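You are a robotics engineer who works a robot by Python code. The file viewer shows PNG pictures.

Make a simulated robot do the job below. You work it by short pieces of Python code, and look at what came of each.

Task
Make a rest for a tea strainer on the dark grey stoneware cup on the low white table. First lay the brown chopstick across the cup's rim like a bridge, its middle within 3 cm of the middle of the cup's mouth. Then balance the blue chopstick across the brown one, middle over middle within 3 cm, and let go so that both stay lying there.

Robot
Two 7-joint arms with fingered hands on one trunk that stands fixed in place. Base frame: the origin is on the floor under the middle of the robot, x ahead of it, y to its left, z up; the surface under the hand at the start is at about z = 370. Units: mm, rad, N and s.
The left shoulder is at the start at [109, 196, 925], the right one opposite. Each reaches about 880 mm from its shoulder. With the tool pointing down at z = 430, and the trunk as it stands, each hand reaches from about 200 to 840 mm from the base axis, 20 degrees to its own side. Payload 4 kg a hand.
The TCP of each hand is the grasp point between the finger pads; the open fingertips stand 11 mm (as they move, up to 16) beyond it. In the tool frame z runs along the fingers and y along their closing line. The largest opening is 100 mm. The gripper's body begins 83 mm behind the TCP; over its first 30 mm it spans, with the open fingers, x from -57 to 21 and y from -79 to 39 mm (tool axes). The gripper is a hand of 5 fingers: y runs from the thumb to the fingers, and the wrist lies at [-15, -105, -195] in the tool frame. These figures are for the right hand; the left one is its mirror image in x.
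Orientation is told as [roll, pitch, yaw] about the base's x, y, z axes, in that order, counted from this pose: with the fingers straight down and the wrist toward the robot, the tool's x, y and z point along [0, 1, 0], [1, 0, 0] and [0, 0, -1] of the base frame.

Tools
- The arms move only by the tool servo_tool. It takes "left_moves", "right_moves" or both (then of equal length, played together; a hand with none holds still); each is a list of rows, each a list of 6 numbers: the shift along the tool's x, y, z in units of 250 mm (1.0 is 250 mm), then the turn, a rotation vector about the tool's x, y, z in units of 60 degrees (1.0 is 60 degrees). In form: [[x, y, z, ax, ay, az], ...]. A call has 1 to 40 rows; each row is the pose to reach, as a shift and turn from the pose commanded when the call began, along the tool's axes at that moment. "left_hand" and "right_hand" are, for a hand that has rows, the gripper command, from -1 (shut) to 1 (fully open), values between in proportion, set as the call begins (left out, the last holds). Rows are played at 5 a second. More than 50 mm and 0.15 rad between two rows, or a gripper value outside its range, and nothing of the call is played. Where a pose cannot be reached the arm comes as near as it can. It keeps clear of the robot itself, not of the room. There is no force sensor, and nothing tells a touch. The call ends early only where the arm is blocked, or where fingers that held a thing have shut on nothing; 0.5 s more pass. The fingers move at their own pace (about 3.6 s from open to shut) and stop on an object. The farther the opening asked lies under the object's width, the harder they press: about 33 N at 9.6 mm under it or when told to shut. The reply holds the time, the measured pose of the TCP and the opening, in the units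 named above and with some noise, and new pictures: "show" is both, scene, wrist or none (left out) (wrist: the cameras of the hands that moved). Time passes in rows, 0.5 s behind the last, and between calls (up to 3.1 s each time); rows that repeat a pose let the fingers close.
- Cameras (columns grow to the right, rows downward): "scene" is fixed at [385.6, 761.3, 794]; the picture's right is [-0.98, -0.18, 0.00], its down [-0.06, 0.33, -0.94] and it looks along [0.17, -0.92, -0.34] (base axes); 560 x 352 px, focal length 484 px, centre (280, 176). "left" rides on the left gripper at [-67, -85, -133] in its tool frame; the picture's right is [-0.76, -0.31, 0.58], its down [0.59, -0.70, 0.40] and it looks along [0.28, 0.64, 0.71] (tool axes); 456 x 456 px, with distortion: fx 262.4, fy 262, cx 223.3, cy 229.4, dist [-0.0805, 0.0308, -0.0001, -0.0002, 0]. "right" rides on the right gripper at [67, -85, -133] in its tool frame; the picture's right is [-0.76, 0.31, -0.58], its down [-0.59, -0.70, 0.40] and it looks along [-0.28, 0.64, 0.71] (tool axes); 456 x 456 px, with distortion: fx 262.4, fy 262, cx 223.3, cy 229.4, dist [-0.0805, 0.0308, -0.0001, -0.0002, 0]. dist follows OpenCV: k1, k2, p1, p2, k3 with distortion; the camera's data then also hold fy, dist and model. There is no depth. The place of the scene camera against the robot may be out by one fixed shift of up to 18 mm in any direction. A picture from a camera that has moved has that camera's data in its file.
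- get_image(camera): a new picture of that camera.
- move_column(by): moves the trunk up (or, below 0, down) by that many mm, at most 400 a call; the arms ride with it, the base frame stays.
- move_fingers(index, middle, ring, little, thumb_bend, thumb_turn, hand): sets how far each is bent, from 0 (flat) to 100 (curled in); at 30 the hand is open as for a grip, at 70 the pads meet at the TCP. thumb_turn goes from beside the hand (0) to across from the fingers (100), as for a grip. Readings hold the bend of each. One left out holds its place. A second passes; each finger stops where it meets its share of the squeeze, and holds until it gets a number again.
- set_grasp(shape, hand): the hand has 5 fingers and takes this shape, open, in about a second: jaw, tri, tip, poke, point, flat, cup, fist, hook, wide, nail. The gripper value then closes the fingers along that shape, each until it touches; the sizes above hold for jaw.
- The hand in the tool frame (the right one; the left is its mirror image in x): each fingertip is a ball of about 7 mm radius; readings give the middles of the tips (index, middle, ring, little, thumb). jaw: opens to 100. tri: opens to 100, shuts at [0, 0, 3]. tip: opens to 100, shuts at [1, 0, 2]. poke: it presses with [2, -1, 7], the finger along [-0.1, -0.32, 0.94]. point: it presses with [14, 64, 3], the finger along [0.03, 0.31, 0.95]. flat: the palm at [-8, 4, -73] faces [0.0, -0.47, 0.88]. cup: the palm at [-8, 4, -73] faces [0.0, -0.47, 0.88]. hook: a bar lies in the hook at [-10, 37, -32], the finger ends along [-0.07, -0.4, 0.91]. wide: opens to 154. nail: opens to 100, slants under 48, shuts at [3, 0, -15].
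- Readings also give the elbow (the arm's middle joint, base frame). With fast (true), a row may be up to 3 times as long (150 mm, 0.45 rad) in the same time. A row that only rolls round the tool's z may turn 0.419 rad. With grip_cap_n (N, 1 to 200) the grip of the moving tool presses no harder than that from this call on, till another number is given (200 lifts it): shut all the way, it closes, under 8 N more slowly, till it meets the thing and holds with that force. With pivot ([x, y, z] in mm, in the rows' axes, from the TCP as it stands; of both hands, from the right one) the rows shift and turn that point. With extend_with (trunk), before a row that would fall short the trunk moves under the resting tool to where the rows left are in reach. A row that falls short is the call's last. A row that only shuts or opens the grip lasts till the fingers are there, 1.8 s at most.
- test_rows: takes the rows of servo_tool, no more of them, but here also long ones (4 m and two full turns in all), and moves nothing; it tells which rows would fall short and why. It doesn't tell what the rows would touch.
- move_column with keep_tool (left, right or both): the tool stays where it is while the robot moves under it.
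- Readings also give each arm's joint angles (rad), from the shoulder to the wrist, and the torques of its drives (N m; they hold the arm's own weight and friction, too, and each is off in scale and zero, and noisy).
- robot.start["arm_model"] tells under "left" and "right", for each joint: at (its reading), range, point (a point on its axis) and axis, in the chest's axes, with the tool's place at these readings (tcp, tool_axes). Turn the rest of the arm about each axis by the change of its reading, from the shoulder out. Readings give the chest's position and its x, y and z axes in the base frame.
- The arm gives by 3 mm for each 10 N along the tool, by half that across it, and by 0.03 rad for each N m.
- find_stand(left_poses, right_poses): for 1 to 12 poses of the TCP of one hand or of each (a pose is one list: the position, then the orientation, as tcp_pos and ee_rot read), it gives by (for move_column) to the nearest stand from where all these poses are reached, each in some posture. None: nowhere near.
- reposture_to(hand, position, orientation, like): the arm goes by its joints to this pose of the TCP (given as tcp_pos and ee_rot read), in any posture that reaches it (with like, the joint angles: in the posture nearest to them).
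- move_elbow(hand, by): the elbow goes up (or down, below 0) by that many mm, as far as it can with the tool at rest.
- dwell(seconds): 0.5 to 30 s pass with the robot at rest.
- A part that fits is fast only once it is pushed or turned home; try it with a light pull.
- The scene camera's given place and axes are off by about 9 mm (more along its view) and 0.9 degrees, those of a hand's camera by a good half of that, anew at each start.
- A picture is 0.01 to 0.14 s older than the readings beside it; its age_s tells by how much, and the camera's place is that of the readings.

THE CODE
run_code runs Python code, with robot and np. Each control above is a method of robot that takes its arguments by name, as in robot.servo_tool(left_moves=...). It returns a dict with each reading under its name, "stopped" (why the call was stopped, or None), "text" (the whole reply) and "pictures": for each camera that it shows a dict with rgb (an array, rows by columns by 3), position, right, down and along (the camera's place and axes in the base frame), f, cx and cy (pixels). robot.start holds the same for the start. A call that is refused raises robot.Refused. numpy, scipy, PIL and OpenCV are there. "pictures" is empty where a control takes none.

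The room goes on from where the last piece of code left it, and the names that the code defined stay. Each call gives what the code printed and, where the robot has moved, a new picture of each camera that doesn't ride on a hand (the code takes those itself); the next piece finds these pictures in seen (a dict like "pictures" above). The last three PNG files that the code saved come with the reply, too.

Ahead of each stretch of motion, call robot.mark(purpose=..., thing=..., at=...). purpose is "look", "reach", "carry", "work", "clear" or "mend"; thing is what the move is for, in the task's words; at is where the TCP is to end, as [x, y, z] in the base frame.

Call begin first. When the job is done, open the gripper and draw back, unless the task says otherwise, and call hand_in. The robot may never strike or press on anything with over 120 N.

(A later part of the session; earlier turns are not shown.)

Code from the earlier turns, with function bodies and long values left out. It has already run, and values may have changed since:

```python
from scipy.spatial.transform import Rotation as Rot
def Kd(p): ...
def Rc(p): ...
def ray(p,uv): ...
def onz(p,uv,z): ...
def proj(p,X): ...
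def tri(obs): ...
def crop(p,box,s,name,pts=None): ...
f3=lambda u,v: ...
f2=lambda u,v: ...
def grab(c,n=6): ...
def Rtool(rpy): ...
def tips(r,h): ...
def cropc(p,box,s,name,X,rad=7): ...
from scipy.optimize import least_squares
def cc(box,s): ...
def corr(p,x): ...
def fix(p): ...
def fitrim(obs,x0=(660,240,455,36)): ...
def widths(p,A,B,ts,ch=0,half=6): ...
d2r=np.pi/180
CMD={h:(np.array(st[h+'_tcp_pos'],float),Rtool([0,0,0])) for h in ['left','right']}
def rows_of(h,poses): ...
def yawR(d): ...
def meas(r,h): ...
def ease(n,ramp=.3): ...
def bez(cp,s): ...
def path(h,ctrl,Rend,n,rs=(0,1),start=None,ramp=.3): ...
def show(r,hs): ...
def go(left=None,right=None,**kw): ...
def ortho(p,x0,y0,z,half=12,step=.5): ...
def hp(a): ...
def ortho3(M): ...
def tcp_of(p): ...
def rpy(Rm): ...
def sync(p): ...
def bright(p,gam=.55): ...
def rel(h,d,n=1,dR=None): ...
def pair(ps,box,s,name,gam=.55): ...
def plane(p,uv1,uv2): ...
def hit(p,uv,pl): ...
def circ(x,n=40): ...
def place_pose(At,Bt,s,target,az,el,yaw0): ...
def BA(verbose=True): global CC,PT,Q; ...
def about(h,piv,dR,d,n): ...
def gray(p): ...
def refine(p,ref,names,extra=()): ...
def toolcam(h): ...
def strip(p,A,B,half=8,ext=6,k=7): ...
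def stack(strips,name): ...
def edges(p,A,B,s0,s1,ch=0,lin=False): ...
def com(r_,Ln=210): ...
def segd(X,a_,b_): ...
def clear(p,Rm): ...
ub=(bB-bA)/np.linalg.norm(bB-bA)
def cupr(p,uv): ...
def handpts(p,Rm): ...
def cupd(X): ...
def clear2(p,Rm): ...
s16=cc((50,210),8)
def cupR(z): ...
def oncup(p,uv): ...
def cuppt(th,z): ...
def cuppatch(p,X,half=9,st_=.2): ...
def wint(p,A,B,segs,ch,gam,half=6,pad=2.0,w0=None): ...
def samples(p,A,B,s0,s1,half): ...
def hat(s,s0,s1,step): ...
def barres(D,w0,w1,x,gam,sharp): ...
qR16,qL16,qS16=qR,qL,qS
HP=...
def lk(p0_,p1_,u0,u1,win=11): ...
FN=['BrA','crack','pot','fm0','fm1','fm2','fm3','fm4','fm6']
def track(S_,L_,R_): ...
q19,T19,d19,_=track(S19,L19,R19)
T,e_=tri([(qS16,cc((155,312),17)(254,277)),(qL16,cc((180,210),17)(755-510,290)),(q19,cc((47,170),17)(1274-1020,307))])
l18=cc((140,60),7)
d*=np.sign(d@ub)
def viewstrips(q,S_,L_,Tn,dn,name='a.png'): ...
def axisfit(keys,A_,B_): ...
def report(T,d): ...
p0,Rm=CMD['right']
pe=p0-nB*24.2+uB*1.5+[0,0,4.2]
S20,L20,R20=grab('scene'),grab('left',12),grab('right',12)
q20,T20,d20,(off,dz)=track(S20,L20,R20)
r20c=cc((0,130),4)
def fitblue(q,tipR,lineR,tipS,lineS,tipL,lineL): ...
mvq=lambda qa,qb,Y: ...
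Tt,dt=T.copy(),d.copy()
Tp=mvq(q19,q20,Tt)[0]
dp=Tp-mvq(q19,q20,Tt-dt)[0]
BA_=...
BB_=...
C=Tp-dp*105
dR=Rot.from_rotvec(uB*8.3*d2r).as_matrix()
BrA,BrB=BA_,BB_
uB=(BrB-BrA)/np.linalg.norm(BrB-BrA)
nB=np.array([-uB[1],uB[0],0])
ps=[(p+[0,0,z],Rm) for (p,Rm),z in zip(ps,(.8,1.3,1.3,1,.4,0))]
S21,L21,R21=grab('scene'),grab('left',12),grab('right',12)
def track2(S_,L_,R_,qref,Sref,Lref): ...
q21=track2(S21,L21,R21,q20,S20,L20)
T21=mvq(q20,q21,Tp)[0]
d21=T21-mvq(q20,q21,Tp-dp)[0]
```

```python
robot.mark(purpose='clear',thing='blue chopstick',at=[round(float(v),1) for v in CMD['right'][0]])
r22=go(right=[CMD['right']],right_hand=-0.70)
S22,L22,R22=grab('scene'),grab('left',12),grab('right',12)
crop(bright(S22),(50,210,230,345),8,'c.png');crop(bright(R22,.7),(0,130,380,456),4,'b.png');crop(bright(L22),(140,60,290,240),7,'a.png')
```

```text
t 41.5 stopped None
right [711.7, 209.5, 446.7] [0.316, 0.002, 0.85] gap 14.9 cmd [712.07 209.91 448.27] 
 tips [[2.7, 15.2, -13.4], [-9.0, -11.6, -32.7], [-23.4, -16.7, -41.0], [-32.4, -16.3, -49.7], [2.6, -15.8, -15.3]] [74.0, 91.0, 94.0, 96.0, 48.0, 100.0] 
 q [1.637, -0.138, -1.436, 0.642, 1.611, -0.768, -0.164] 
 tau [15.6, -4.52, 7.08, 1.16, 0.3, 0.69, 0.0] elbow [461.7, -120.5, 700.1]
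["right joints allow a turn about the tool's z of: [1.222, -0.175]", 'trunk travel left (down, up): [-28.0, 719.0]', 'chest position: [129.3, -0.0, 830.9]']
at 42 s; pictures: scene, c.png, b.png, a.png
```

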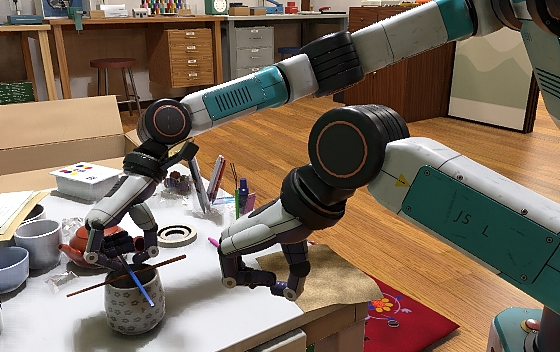

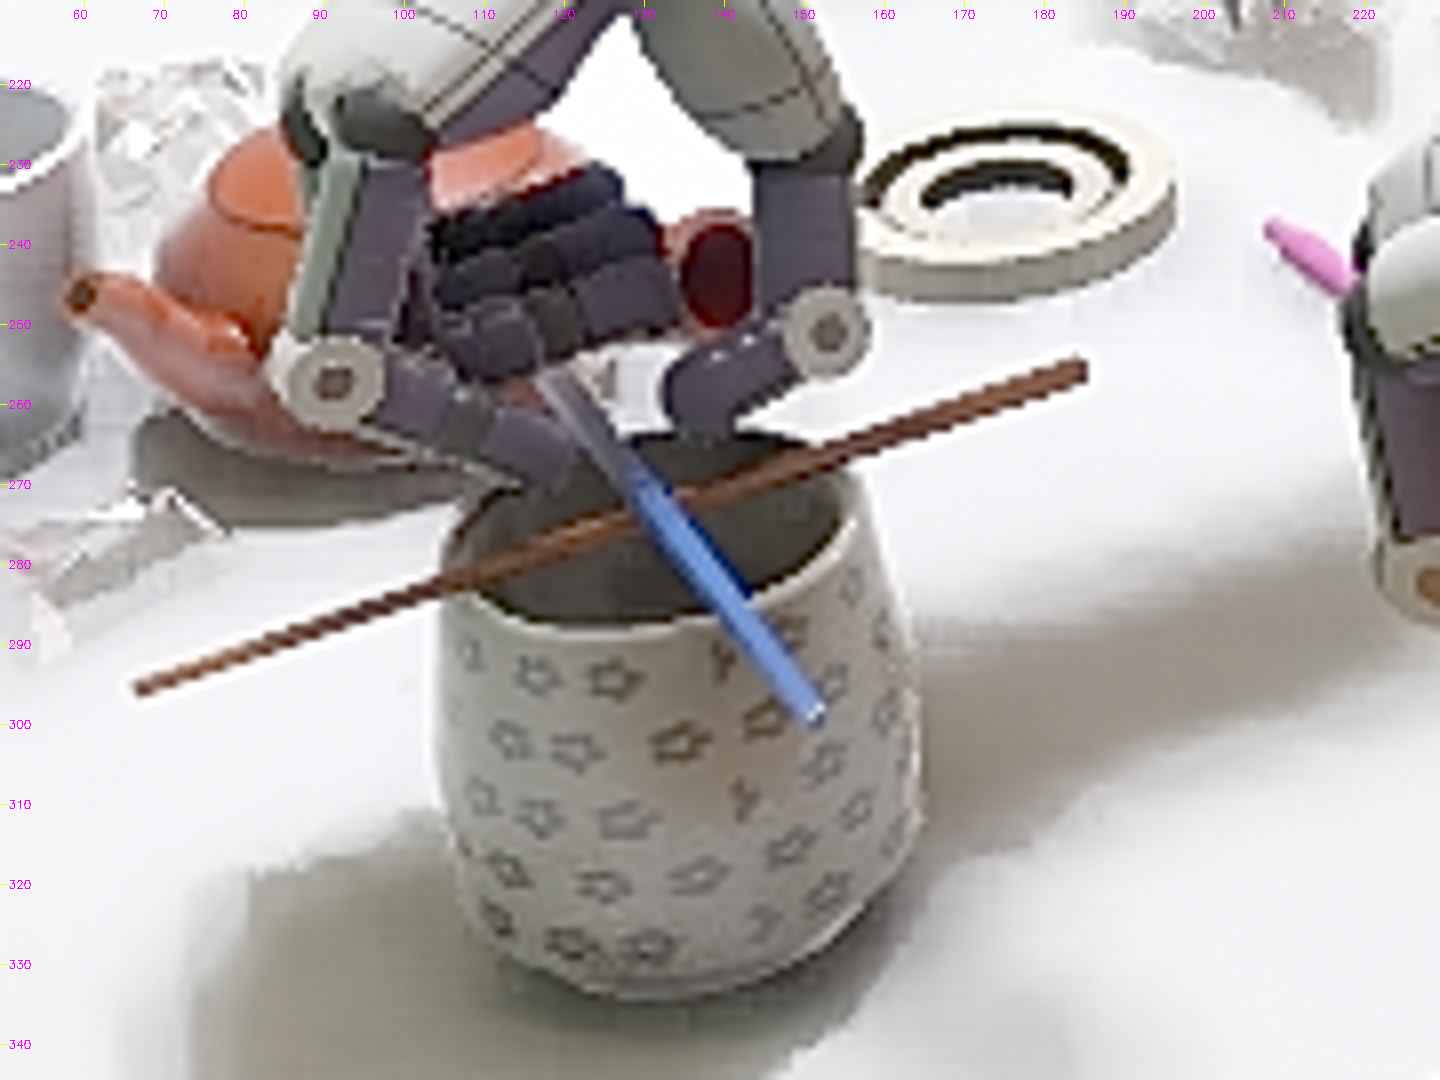

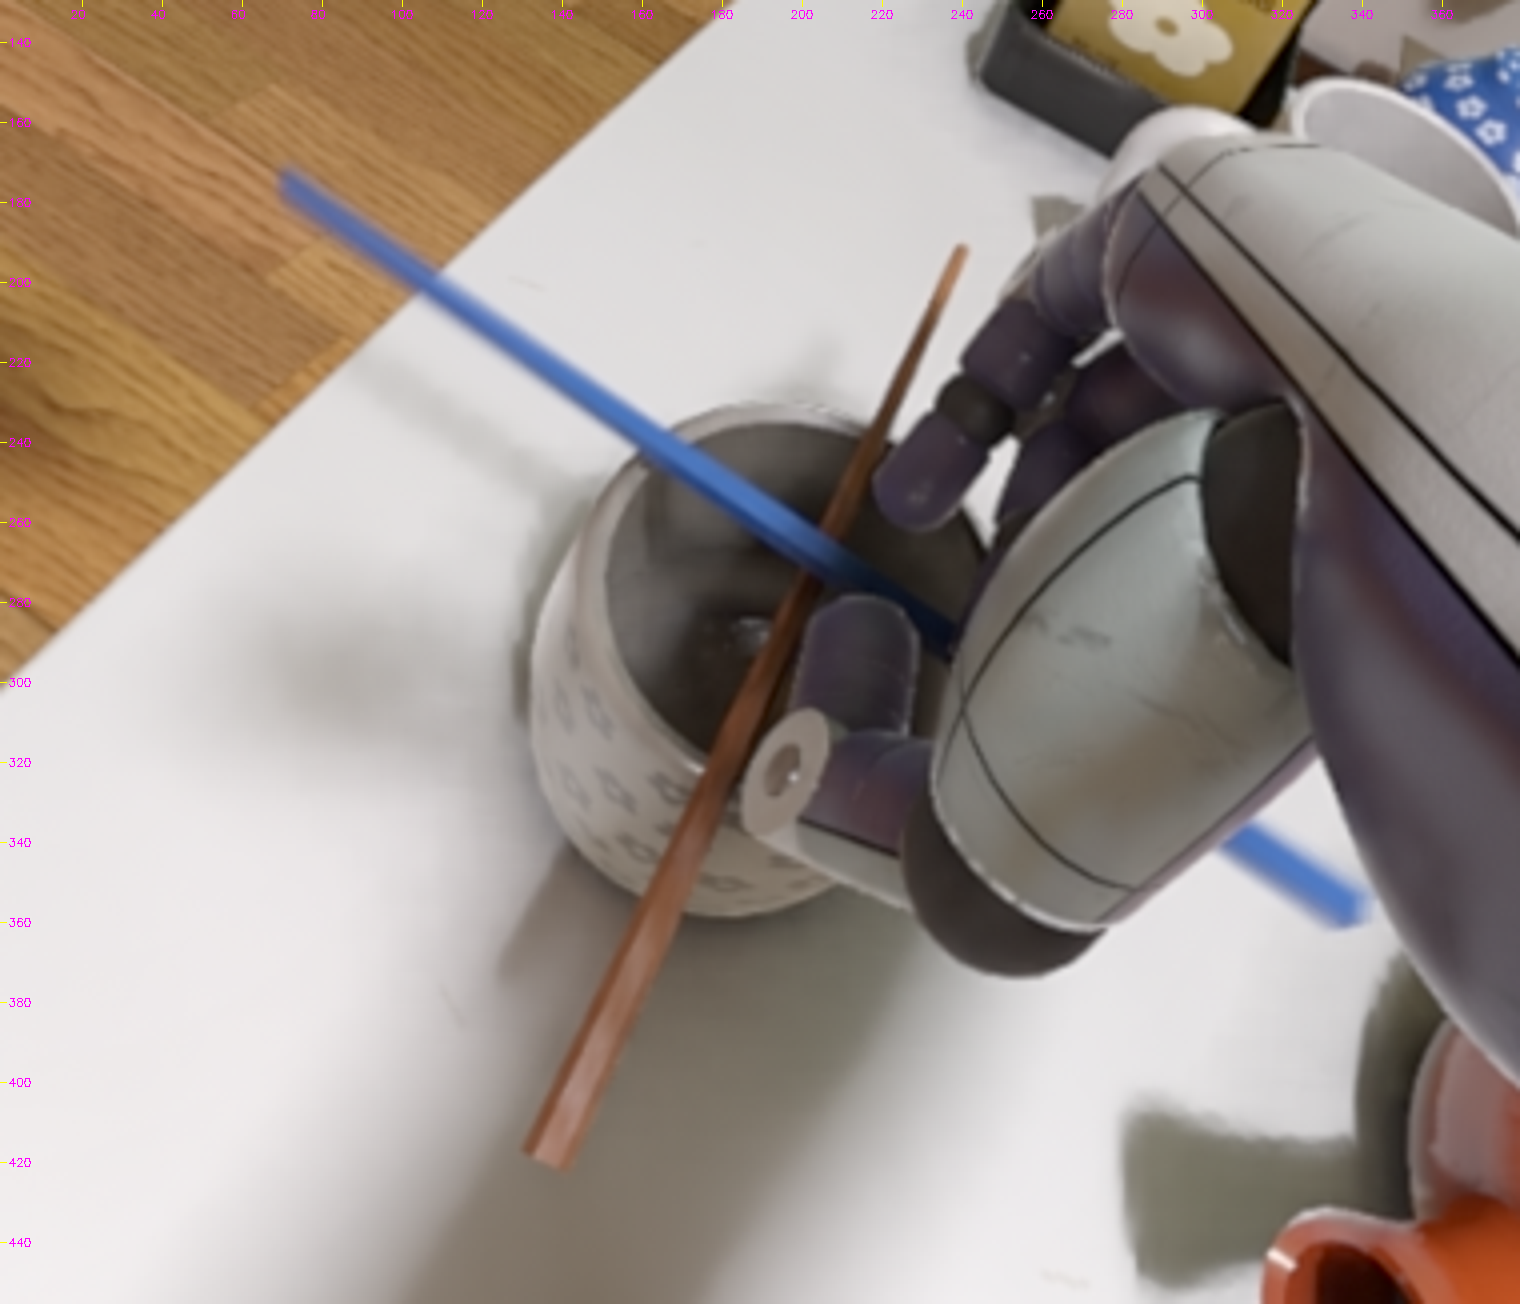

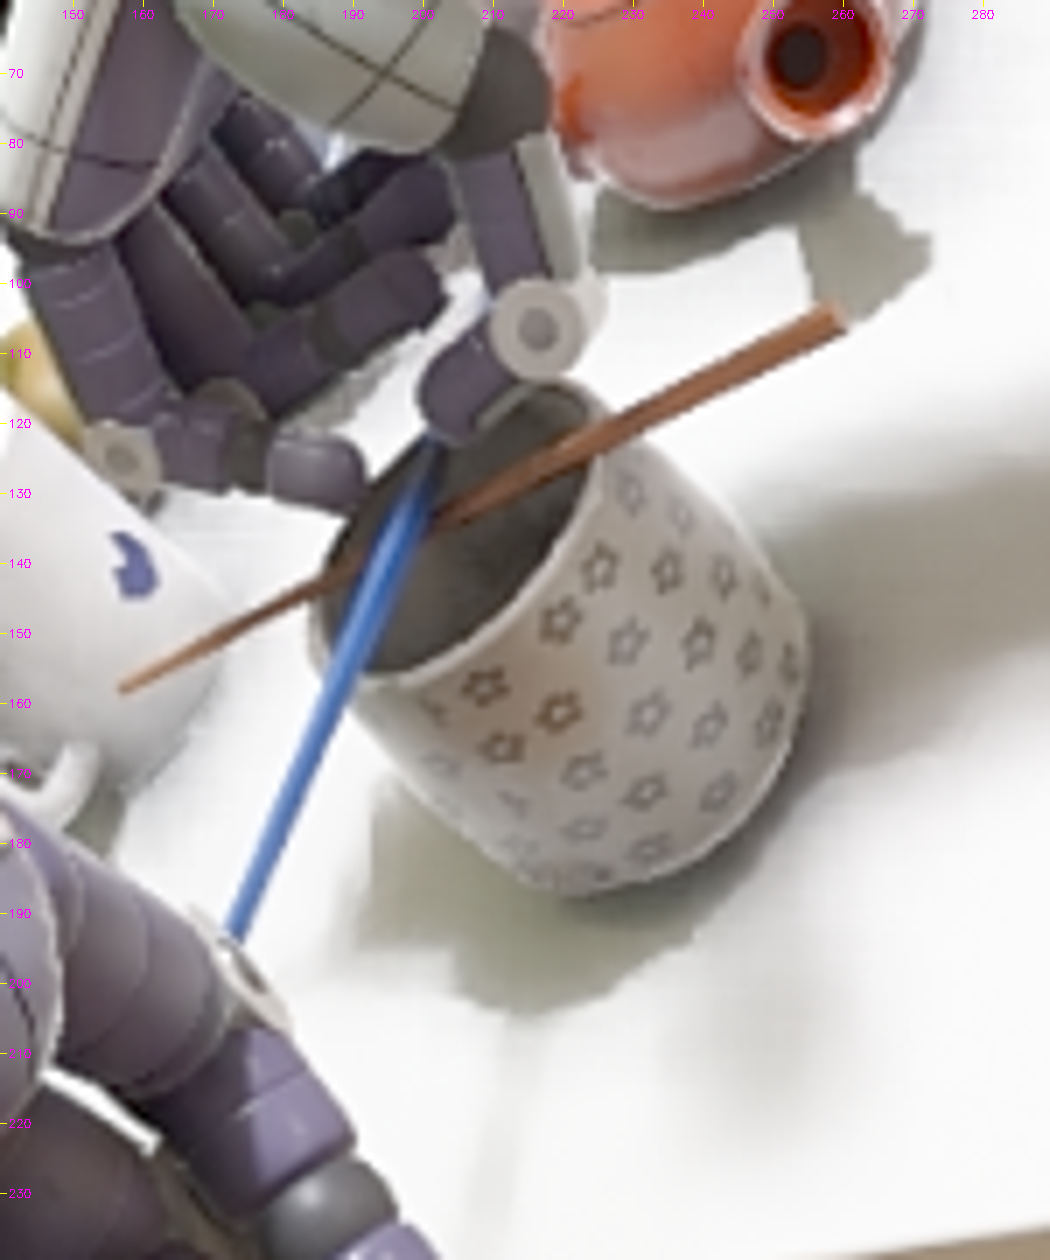

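```python
S23,L23,R23=grab('scene'),grab('left',12),grab('right',12)
crop(bright(S23),(50,210,230,345),8,'c.png');crop(bright(R23,.7),(0,130,380,456),4,'b.png');crop(bright(L23),(140,60,290,240),7,'a.png')
```

```text
at 45 s; pictures: c.png, b.png, a.png
```

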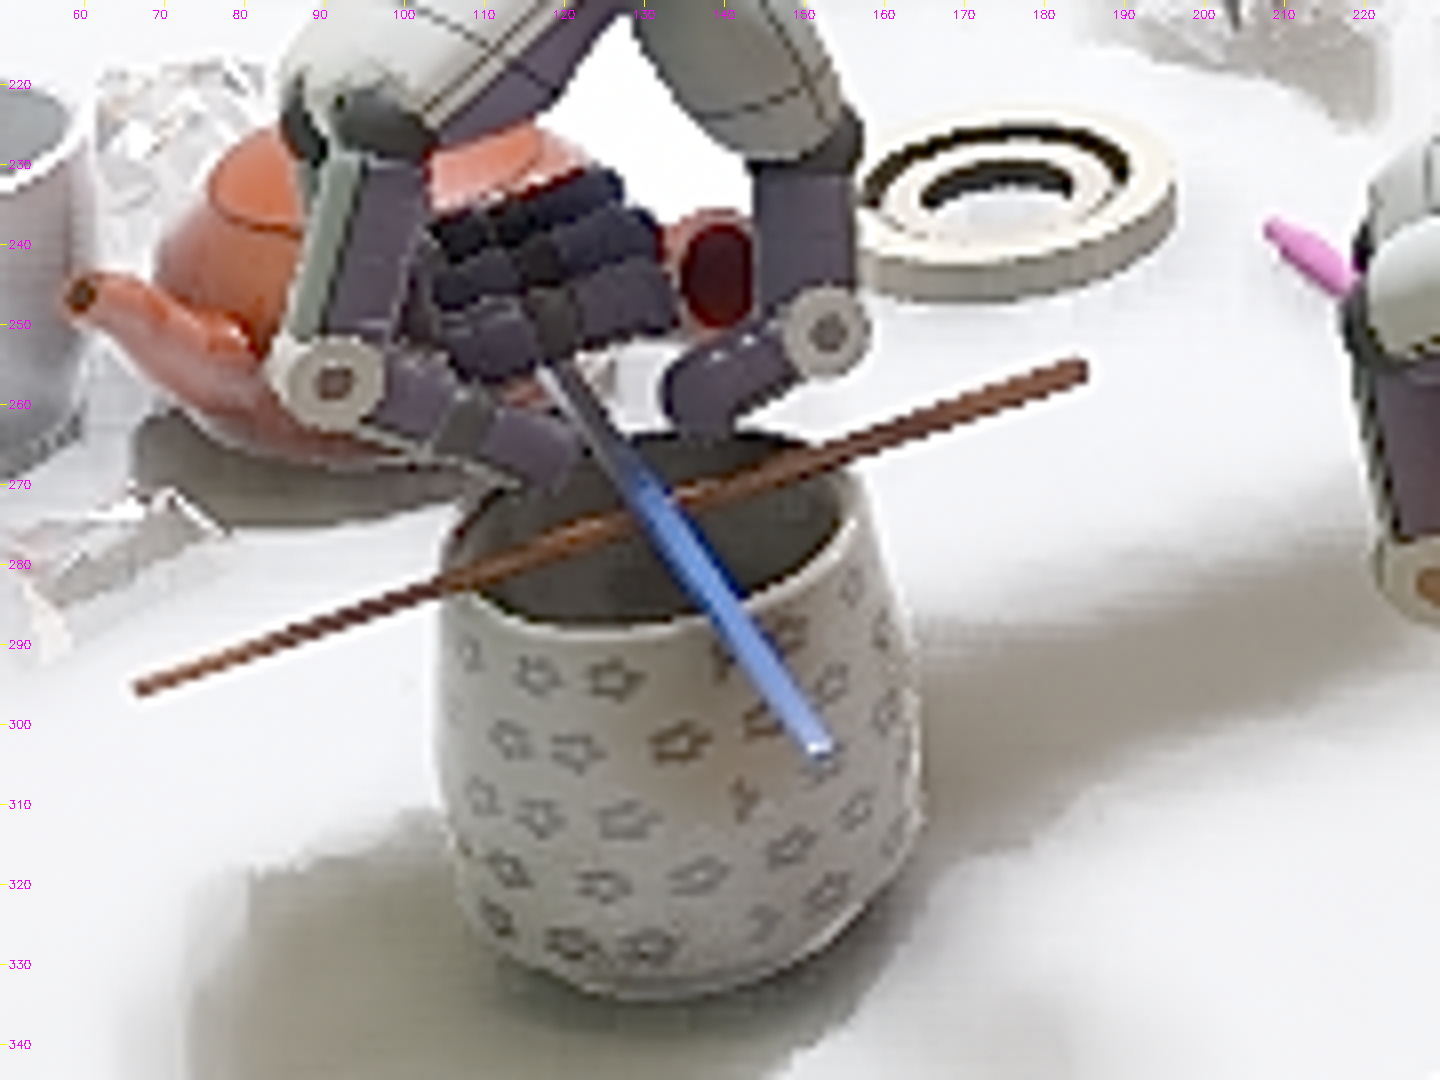

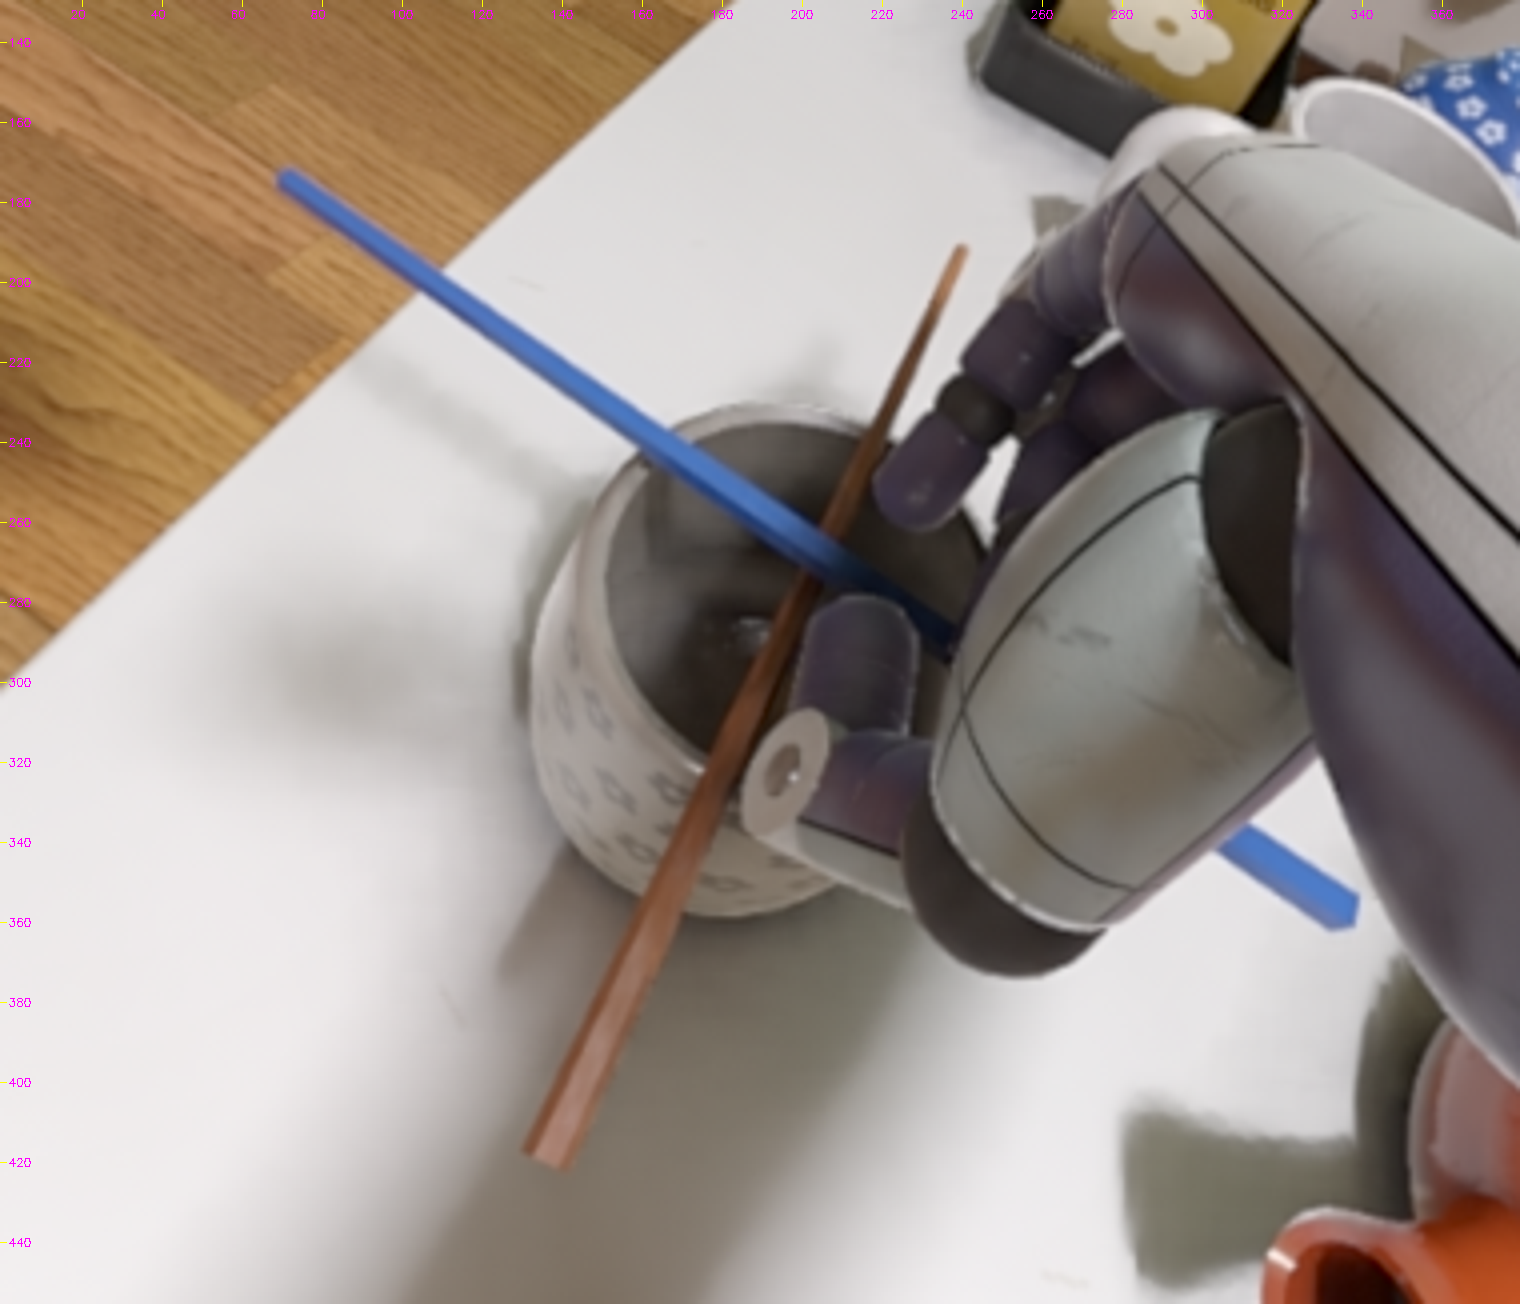

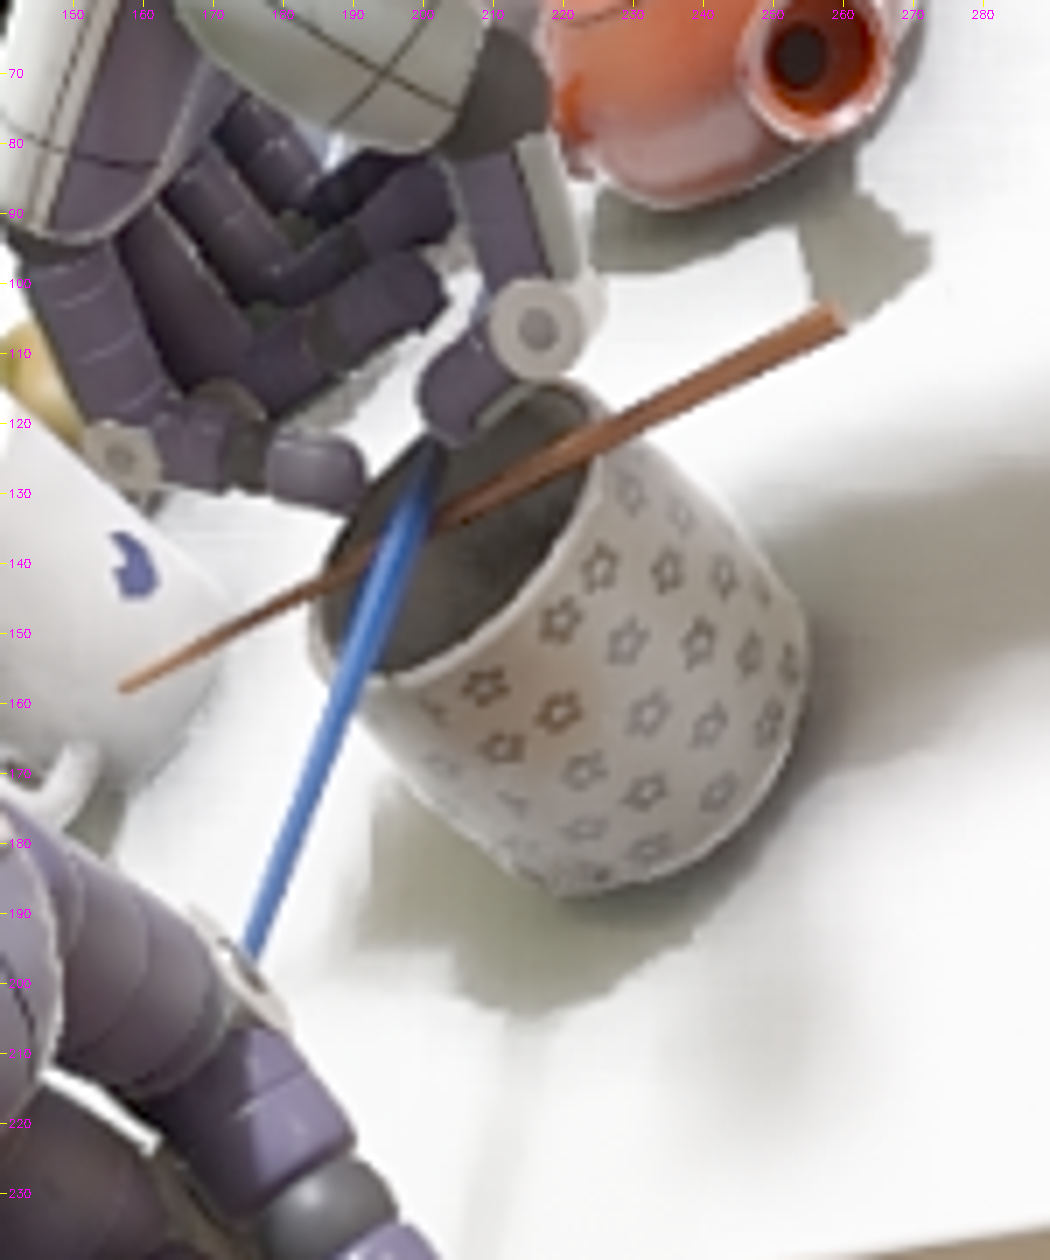

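```python
q23=dict(q21,f32=R23['f32'],rgb=R23['rgb'])
T,d=fitblue(q23,r20c(281,176),r20c(1345,914),s16(820,748),s16(560,380),None,(l18(250,950),l18(425,470)))
off,dz=report(T,d)
t23,R23m=tcp_of(R23);print('tips to blue axis',[round(segd(x,T,T-d*210),1) for x in tips(r22,'right')])
if abs(d[2])<.04 and abs(off)<3:
    p0,Rm=CMD['right'];pe=np.array([610,90,560.])
    up=path('right',[p0+[0,0,25],p0+[0,0,35],p0+[-4,-6,48]],Rm,5,ramp=.4)
    t=robot.test_rows(right_moves=rows_of('right',up+[(pe,yawR(40))]))['text'];print(t)
    if t.startswith('every'):
        robot.mark(purpose='clear',thing='blue chopstick',at=pe.tolist())
        r24=go(right=up)
        r25=go(right=path('right',[CMD['right'][0]+[-15,-25,50],pe],yawR(40),12),left=path('left',[[470,310,510]],yawR(-15),12),right_hand=1,left_hand=1)
        S25,L25,R25=grab('scene'),grab('left'),grab('right')
        crop(S25,(50,210,230,345),8,'c.png');crop(R25,(0,0,456,456),3,'b.png');crop(L25,(120,60,300,240),7,'a.png')
```

```text
tip [636.89 293.53 462.63] [0.1, 0.1]
middle [705.85 214.88 453.51] across -0.06 along brown 84.5 dz 4.68 az 131.2 el 4.99
tips to blue axis [np.float64(17.8), np.float64(25.2), np.float64(30.8), np.float64(36.3), np.float64(17.4)]
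at 45 s; pictures: none, as the robot has not moved
```

```python
def bluetip(p,box,dirv):
    a_=p['rgb'][box[1]:box[3],box[0]:box[2]].astype(float);m=(a_[...,2]-a_[...,0]>25);yy,xx=np.nonzero(m);P_=np.c_[xx+box[0],yy+box[1]];k=P_@np.array(dirv);return P_[k>k.max()-2.5].mean(0)
for i in range(8):
    rs_=robot.get_image(camera='scene');rr_=robot.get_image(camera='right')
    print(bluetip(rs_['pictures']['scene'],(130,275,180,335),(.5,.85)),rs_['pictures']['scene']['age_s'],bluetip(rr_['pictures']['right'],(30,140,150,240),(-.8,-.6)),rr_['pictures']['right']['age_s'])
S24,L24,R24=grab('scene'),grab('left',12),grab('right',12)
crop(bright(S24),(50,210,230,345),8,'c.png');crop(bright(R24,.7),(0,130,380,456),4,'b.png');crop(bright(L24),(140,60,290,240),7,'a.png')
```

```text
[151.12 300.5 ] 0.036 [ 71. 174.] 0.024
[151.12 300.5 ] 0.036 [ 71. 174.] 0.024
[151.12 300.5 ] 0.036 [ 71. 174.] 0.024
[151.12 300.5 ] 0.036 [ 71. 174.] 0.024
[151.12 300.5 ] 0.036 [ 71. 174.] 0.024
[151.12 300.5 ] 0.036 [ 71. 174.] 0.024
[151.12 300.5 ] 0.036 [ 71. 174.] 0.024
[151.12 300.5 ] 0.036 [ 71. 174.] 0.024
at 45 s; pictures: c.png, b.png, a.png
```

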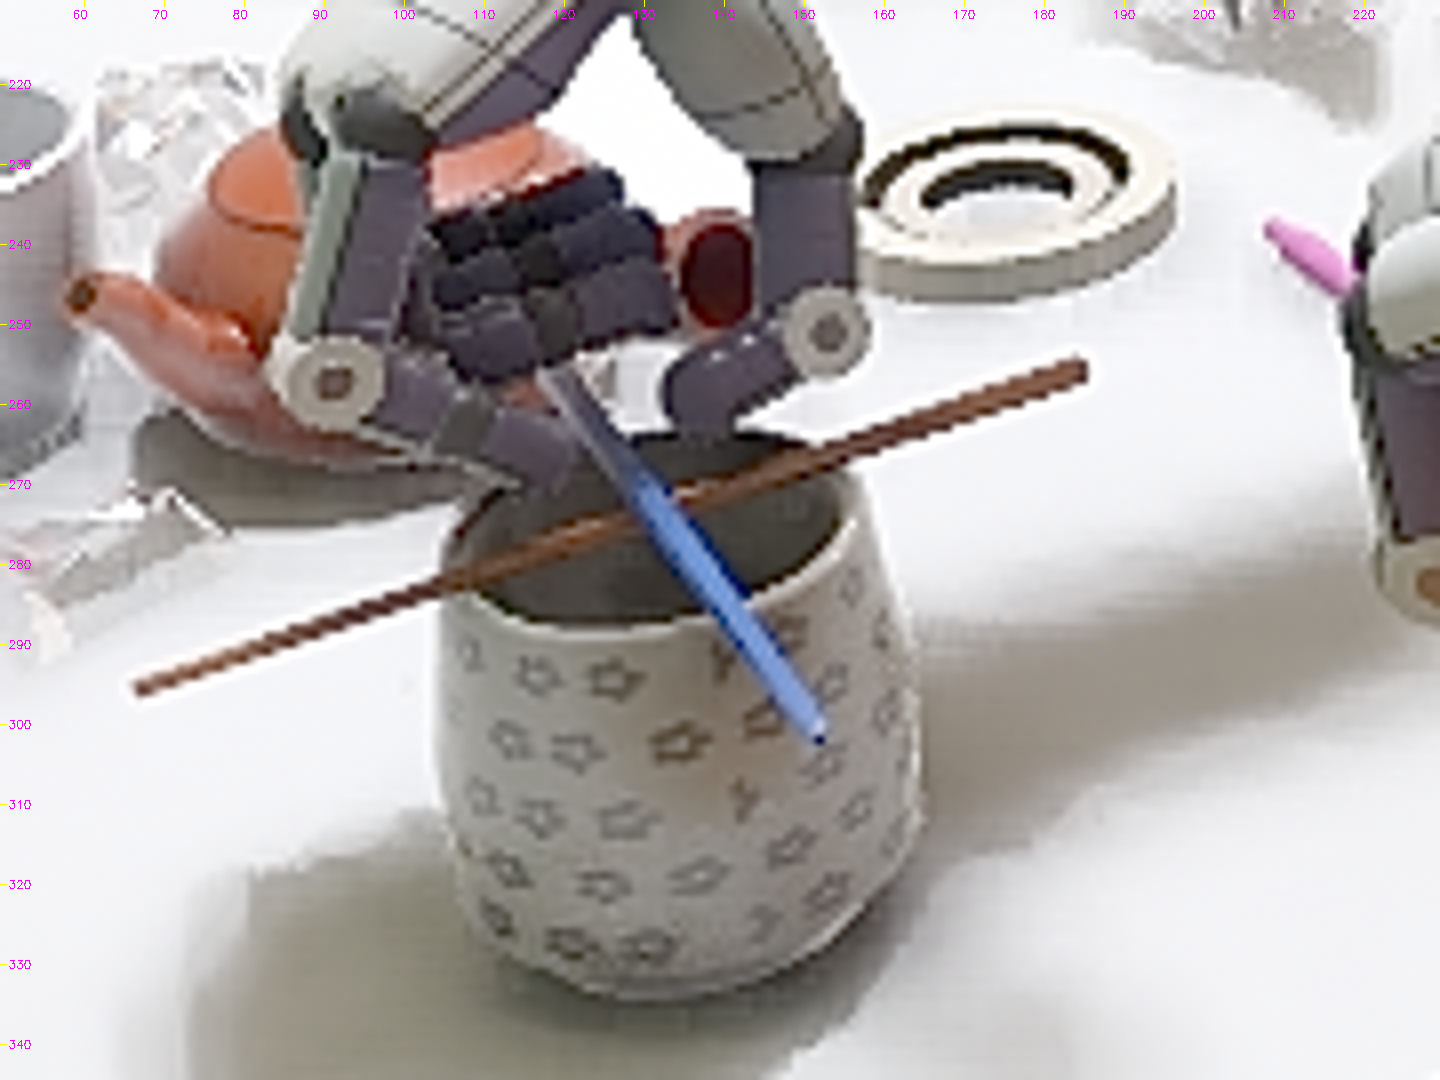

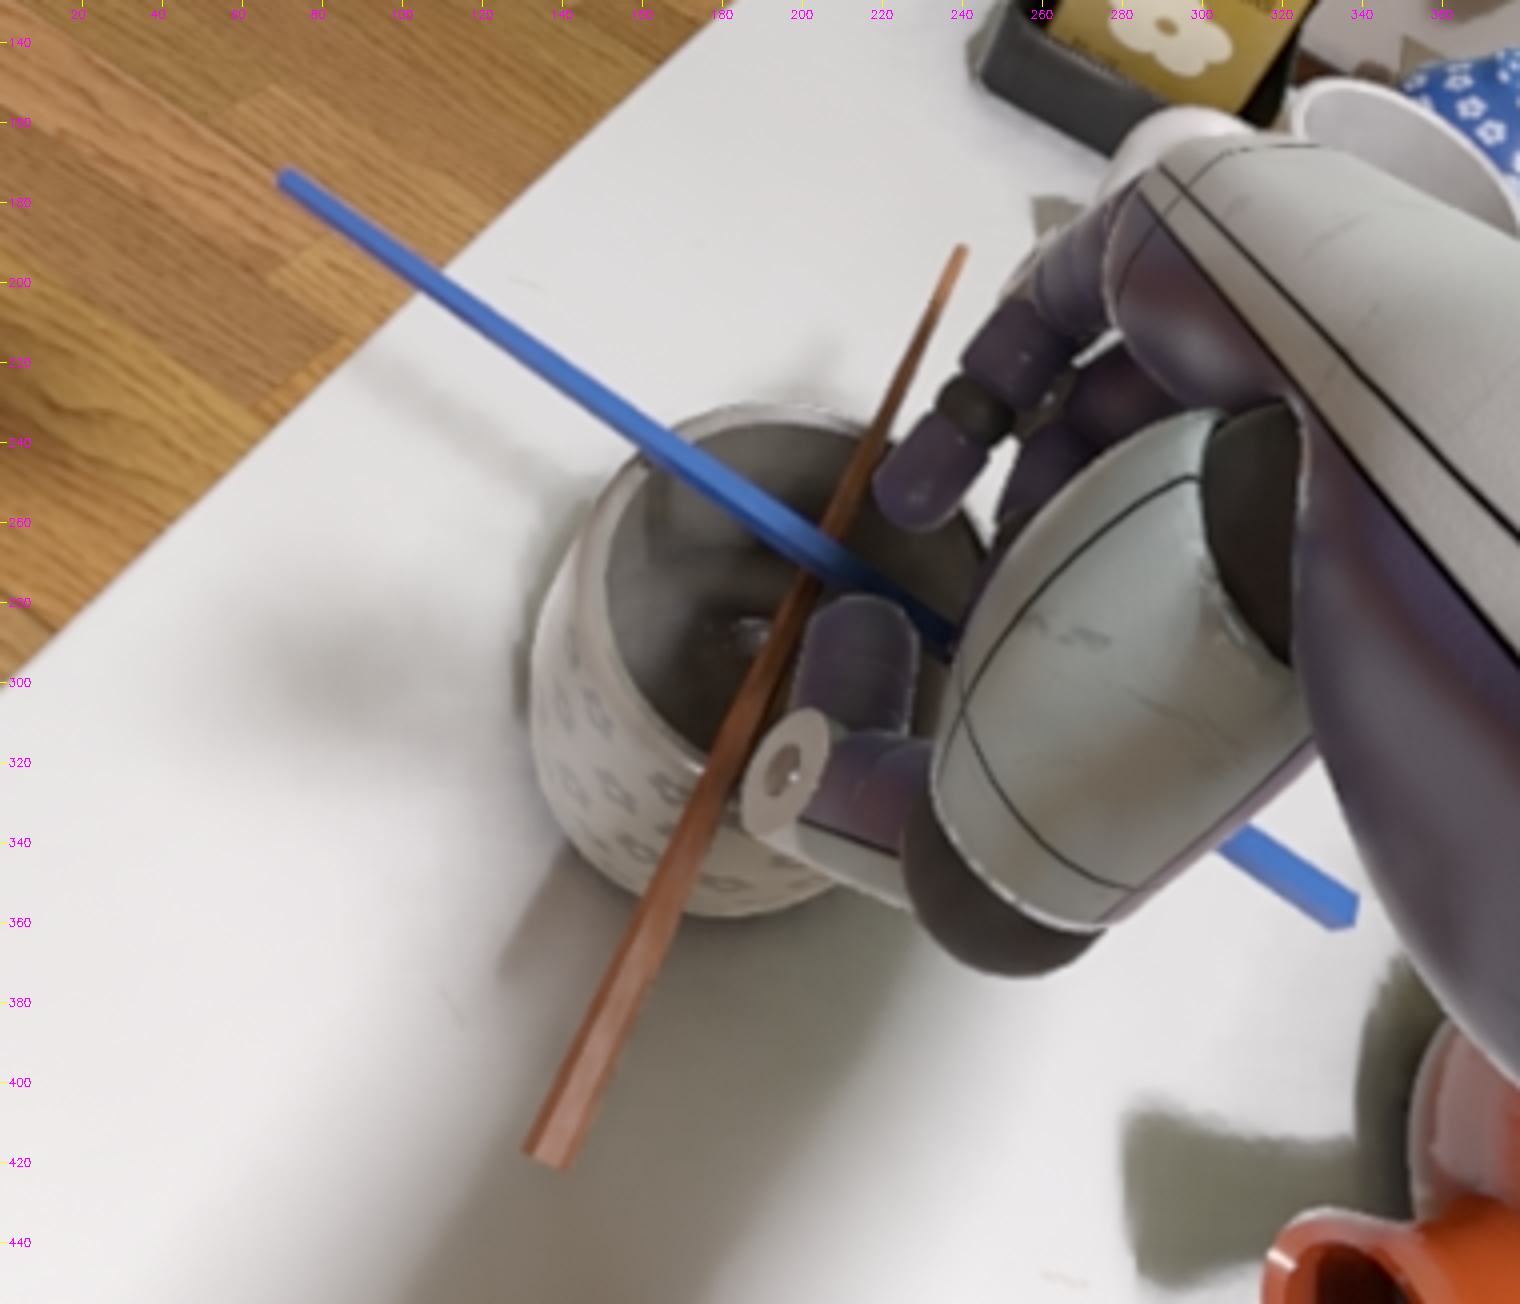

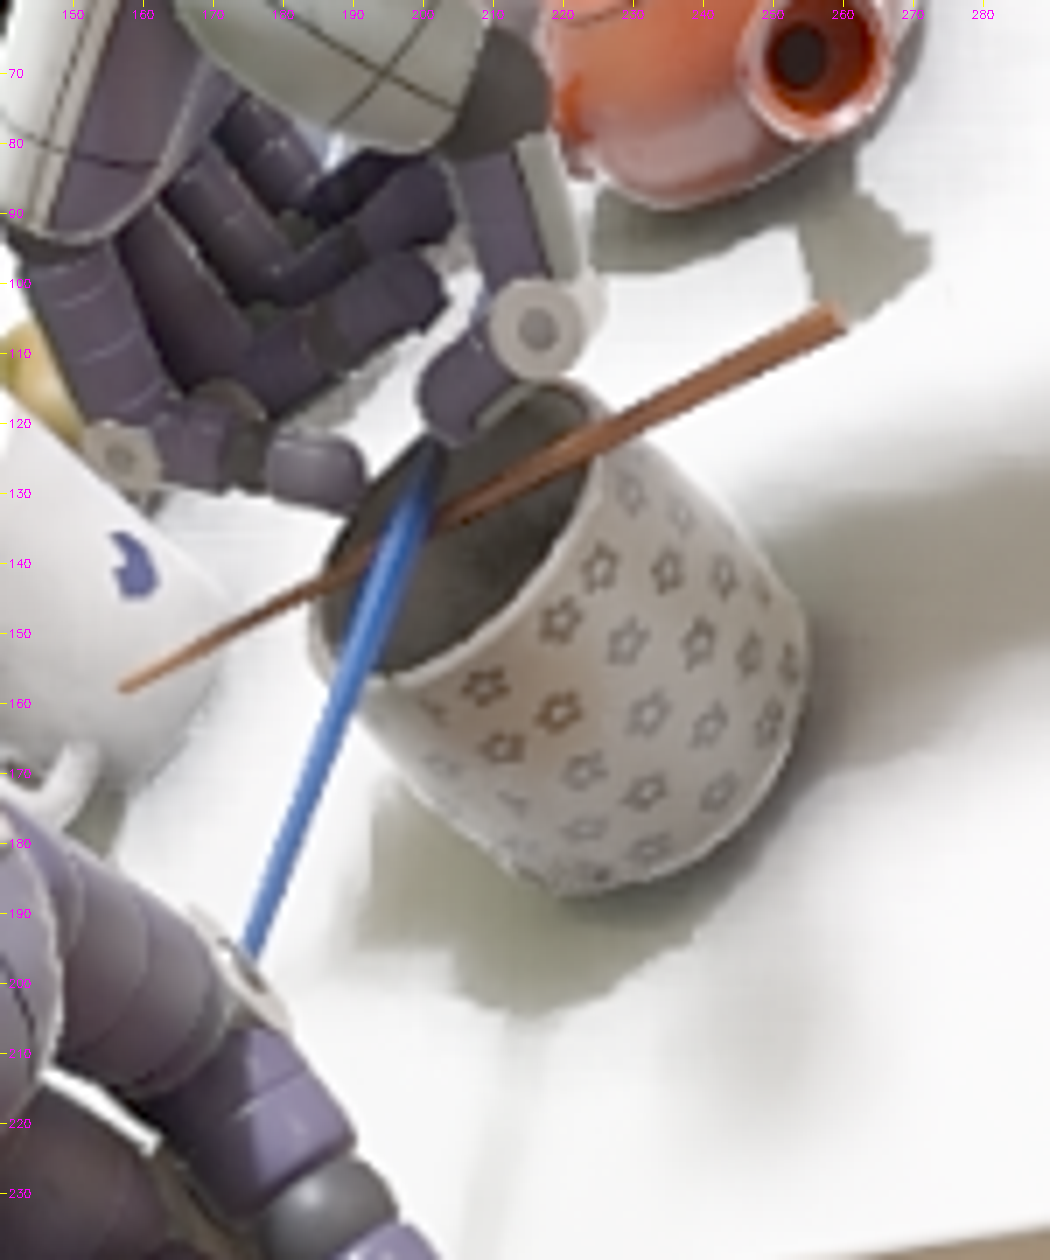

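```python
def watch():
    rs_=robot.get_image(camera='scene')['pictures']['scene'];u_=bluetip(rs_,(130,275,185,340),(.5,.85));return u_
for i in range(3):
    r=robot.dwell(seconds=.5);print(r['t'],[watch().round(1).tolist() for _ in range(6)])
C=T-d*105;dh=np.r_[d[:2],0]/np.linalg.norm(d[:2])
print({el:proj(qS16,C+[0,0,.5]+105*(dh*np.cos(el*d2r)+np.array([0,0,np.sin(el*d2r)])))[0].round(1).tolist() for el in (-8,-4,0,4,8)})
```

```text
45.5 [[151.3, 304.4], [151.2, 302.7], [151.2, 302.7], [151.2, 302.7], [151.2, 302.7], [151.2, 302.7]]
46.1 [[148.2, 302.7], [150.3, 304.3], [150.3, 303.8], [150.3, 303.8], [150.3, 303.8], [150.3, 304.3]]
46.7 [[146.7, 299.9], [146.7, 299.9], [147.0, 301.7], [147.0, 301.7], [147.0, 301.7], [147.0, 301.7]]
{-8: [153.7, 319.0], -4: [153.3, 314.3], 0: [152.8, 309.3], 4: [152.2, 304.0], 8: [151.4, 298.5]}
at 47 s; pictures: scene
```

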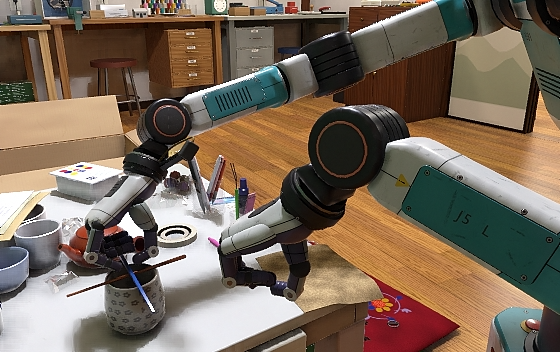

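```python
for c_ in ('scene','left','right'): grab(c_,4)
S26,L26,R26=grab('scene'),grab('left',12),grab('right',12)
crop(bright(S26),(50,210,230,345),8,'c.png');crop(bright(R26,.7),(0,130,380,456),4,'b.png');crop(bright(L26),(140,60,290,240),7,'a.png')
print(watch())
```

```text
[146.43 300.14]
at 51 s; pictures: c.png, b.png, a.png
```

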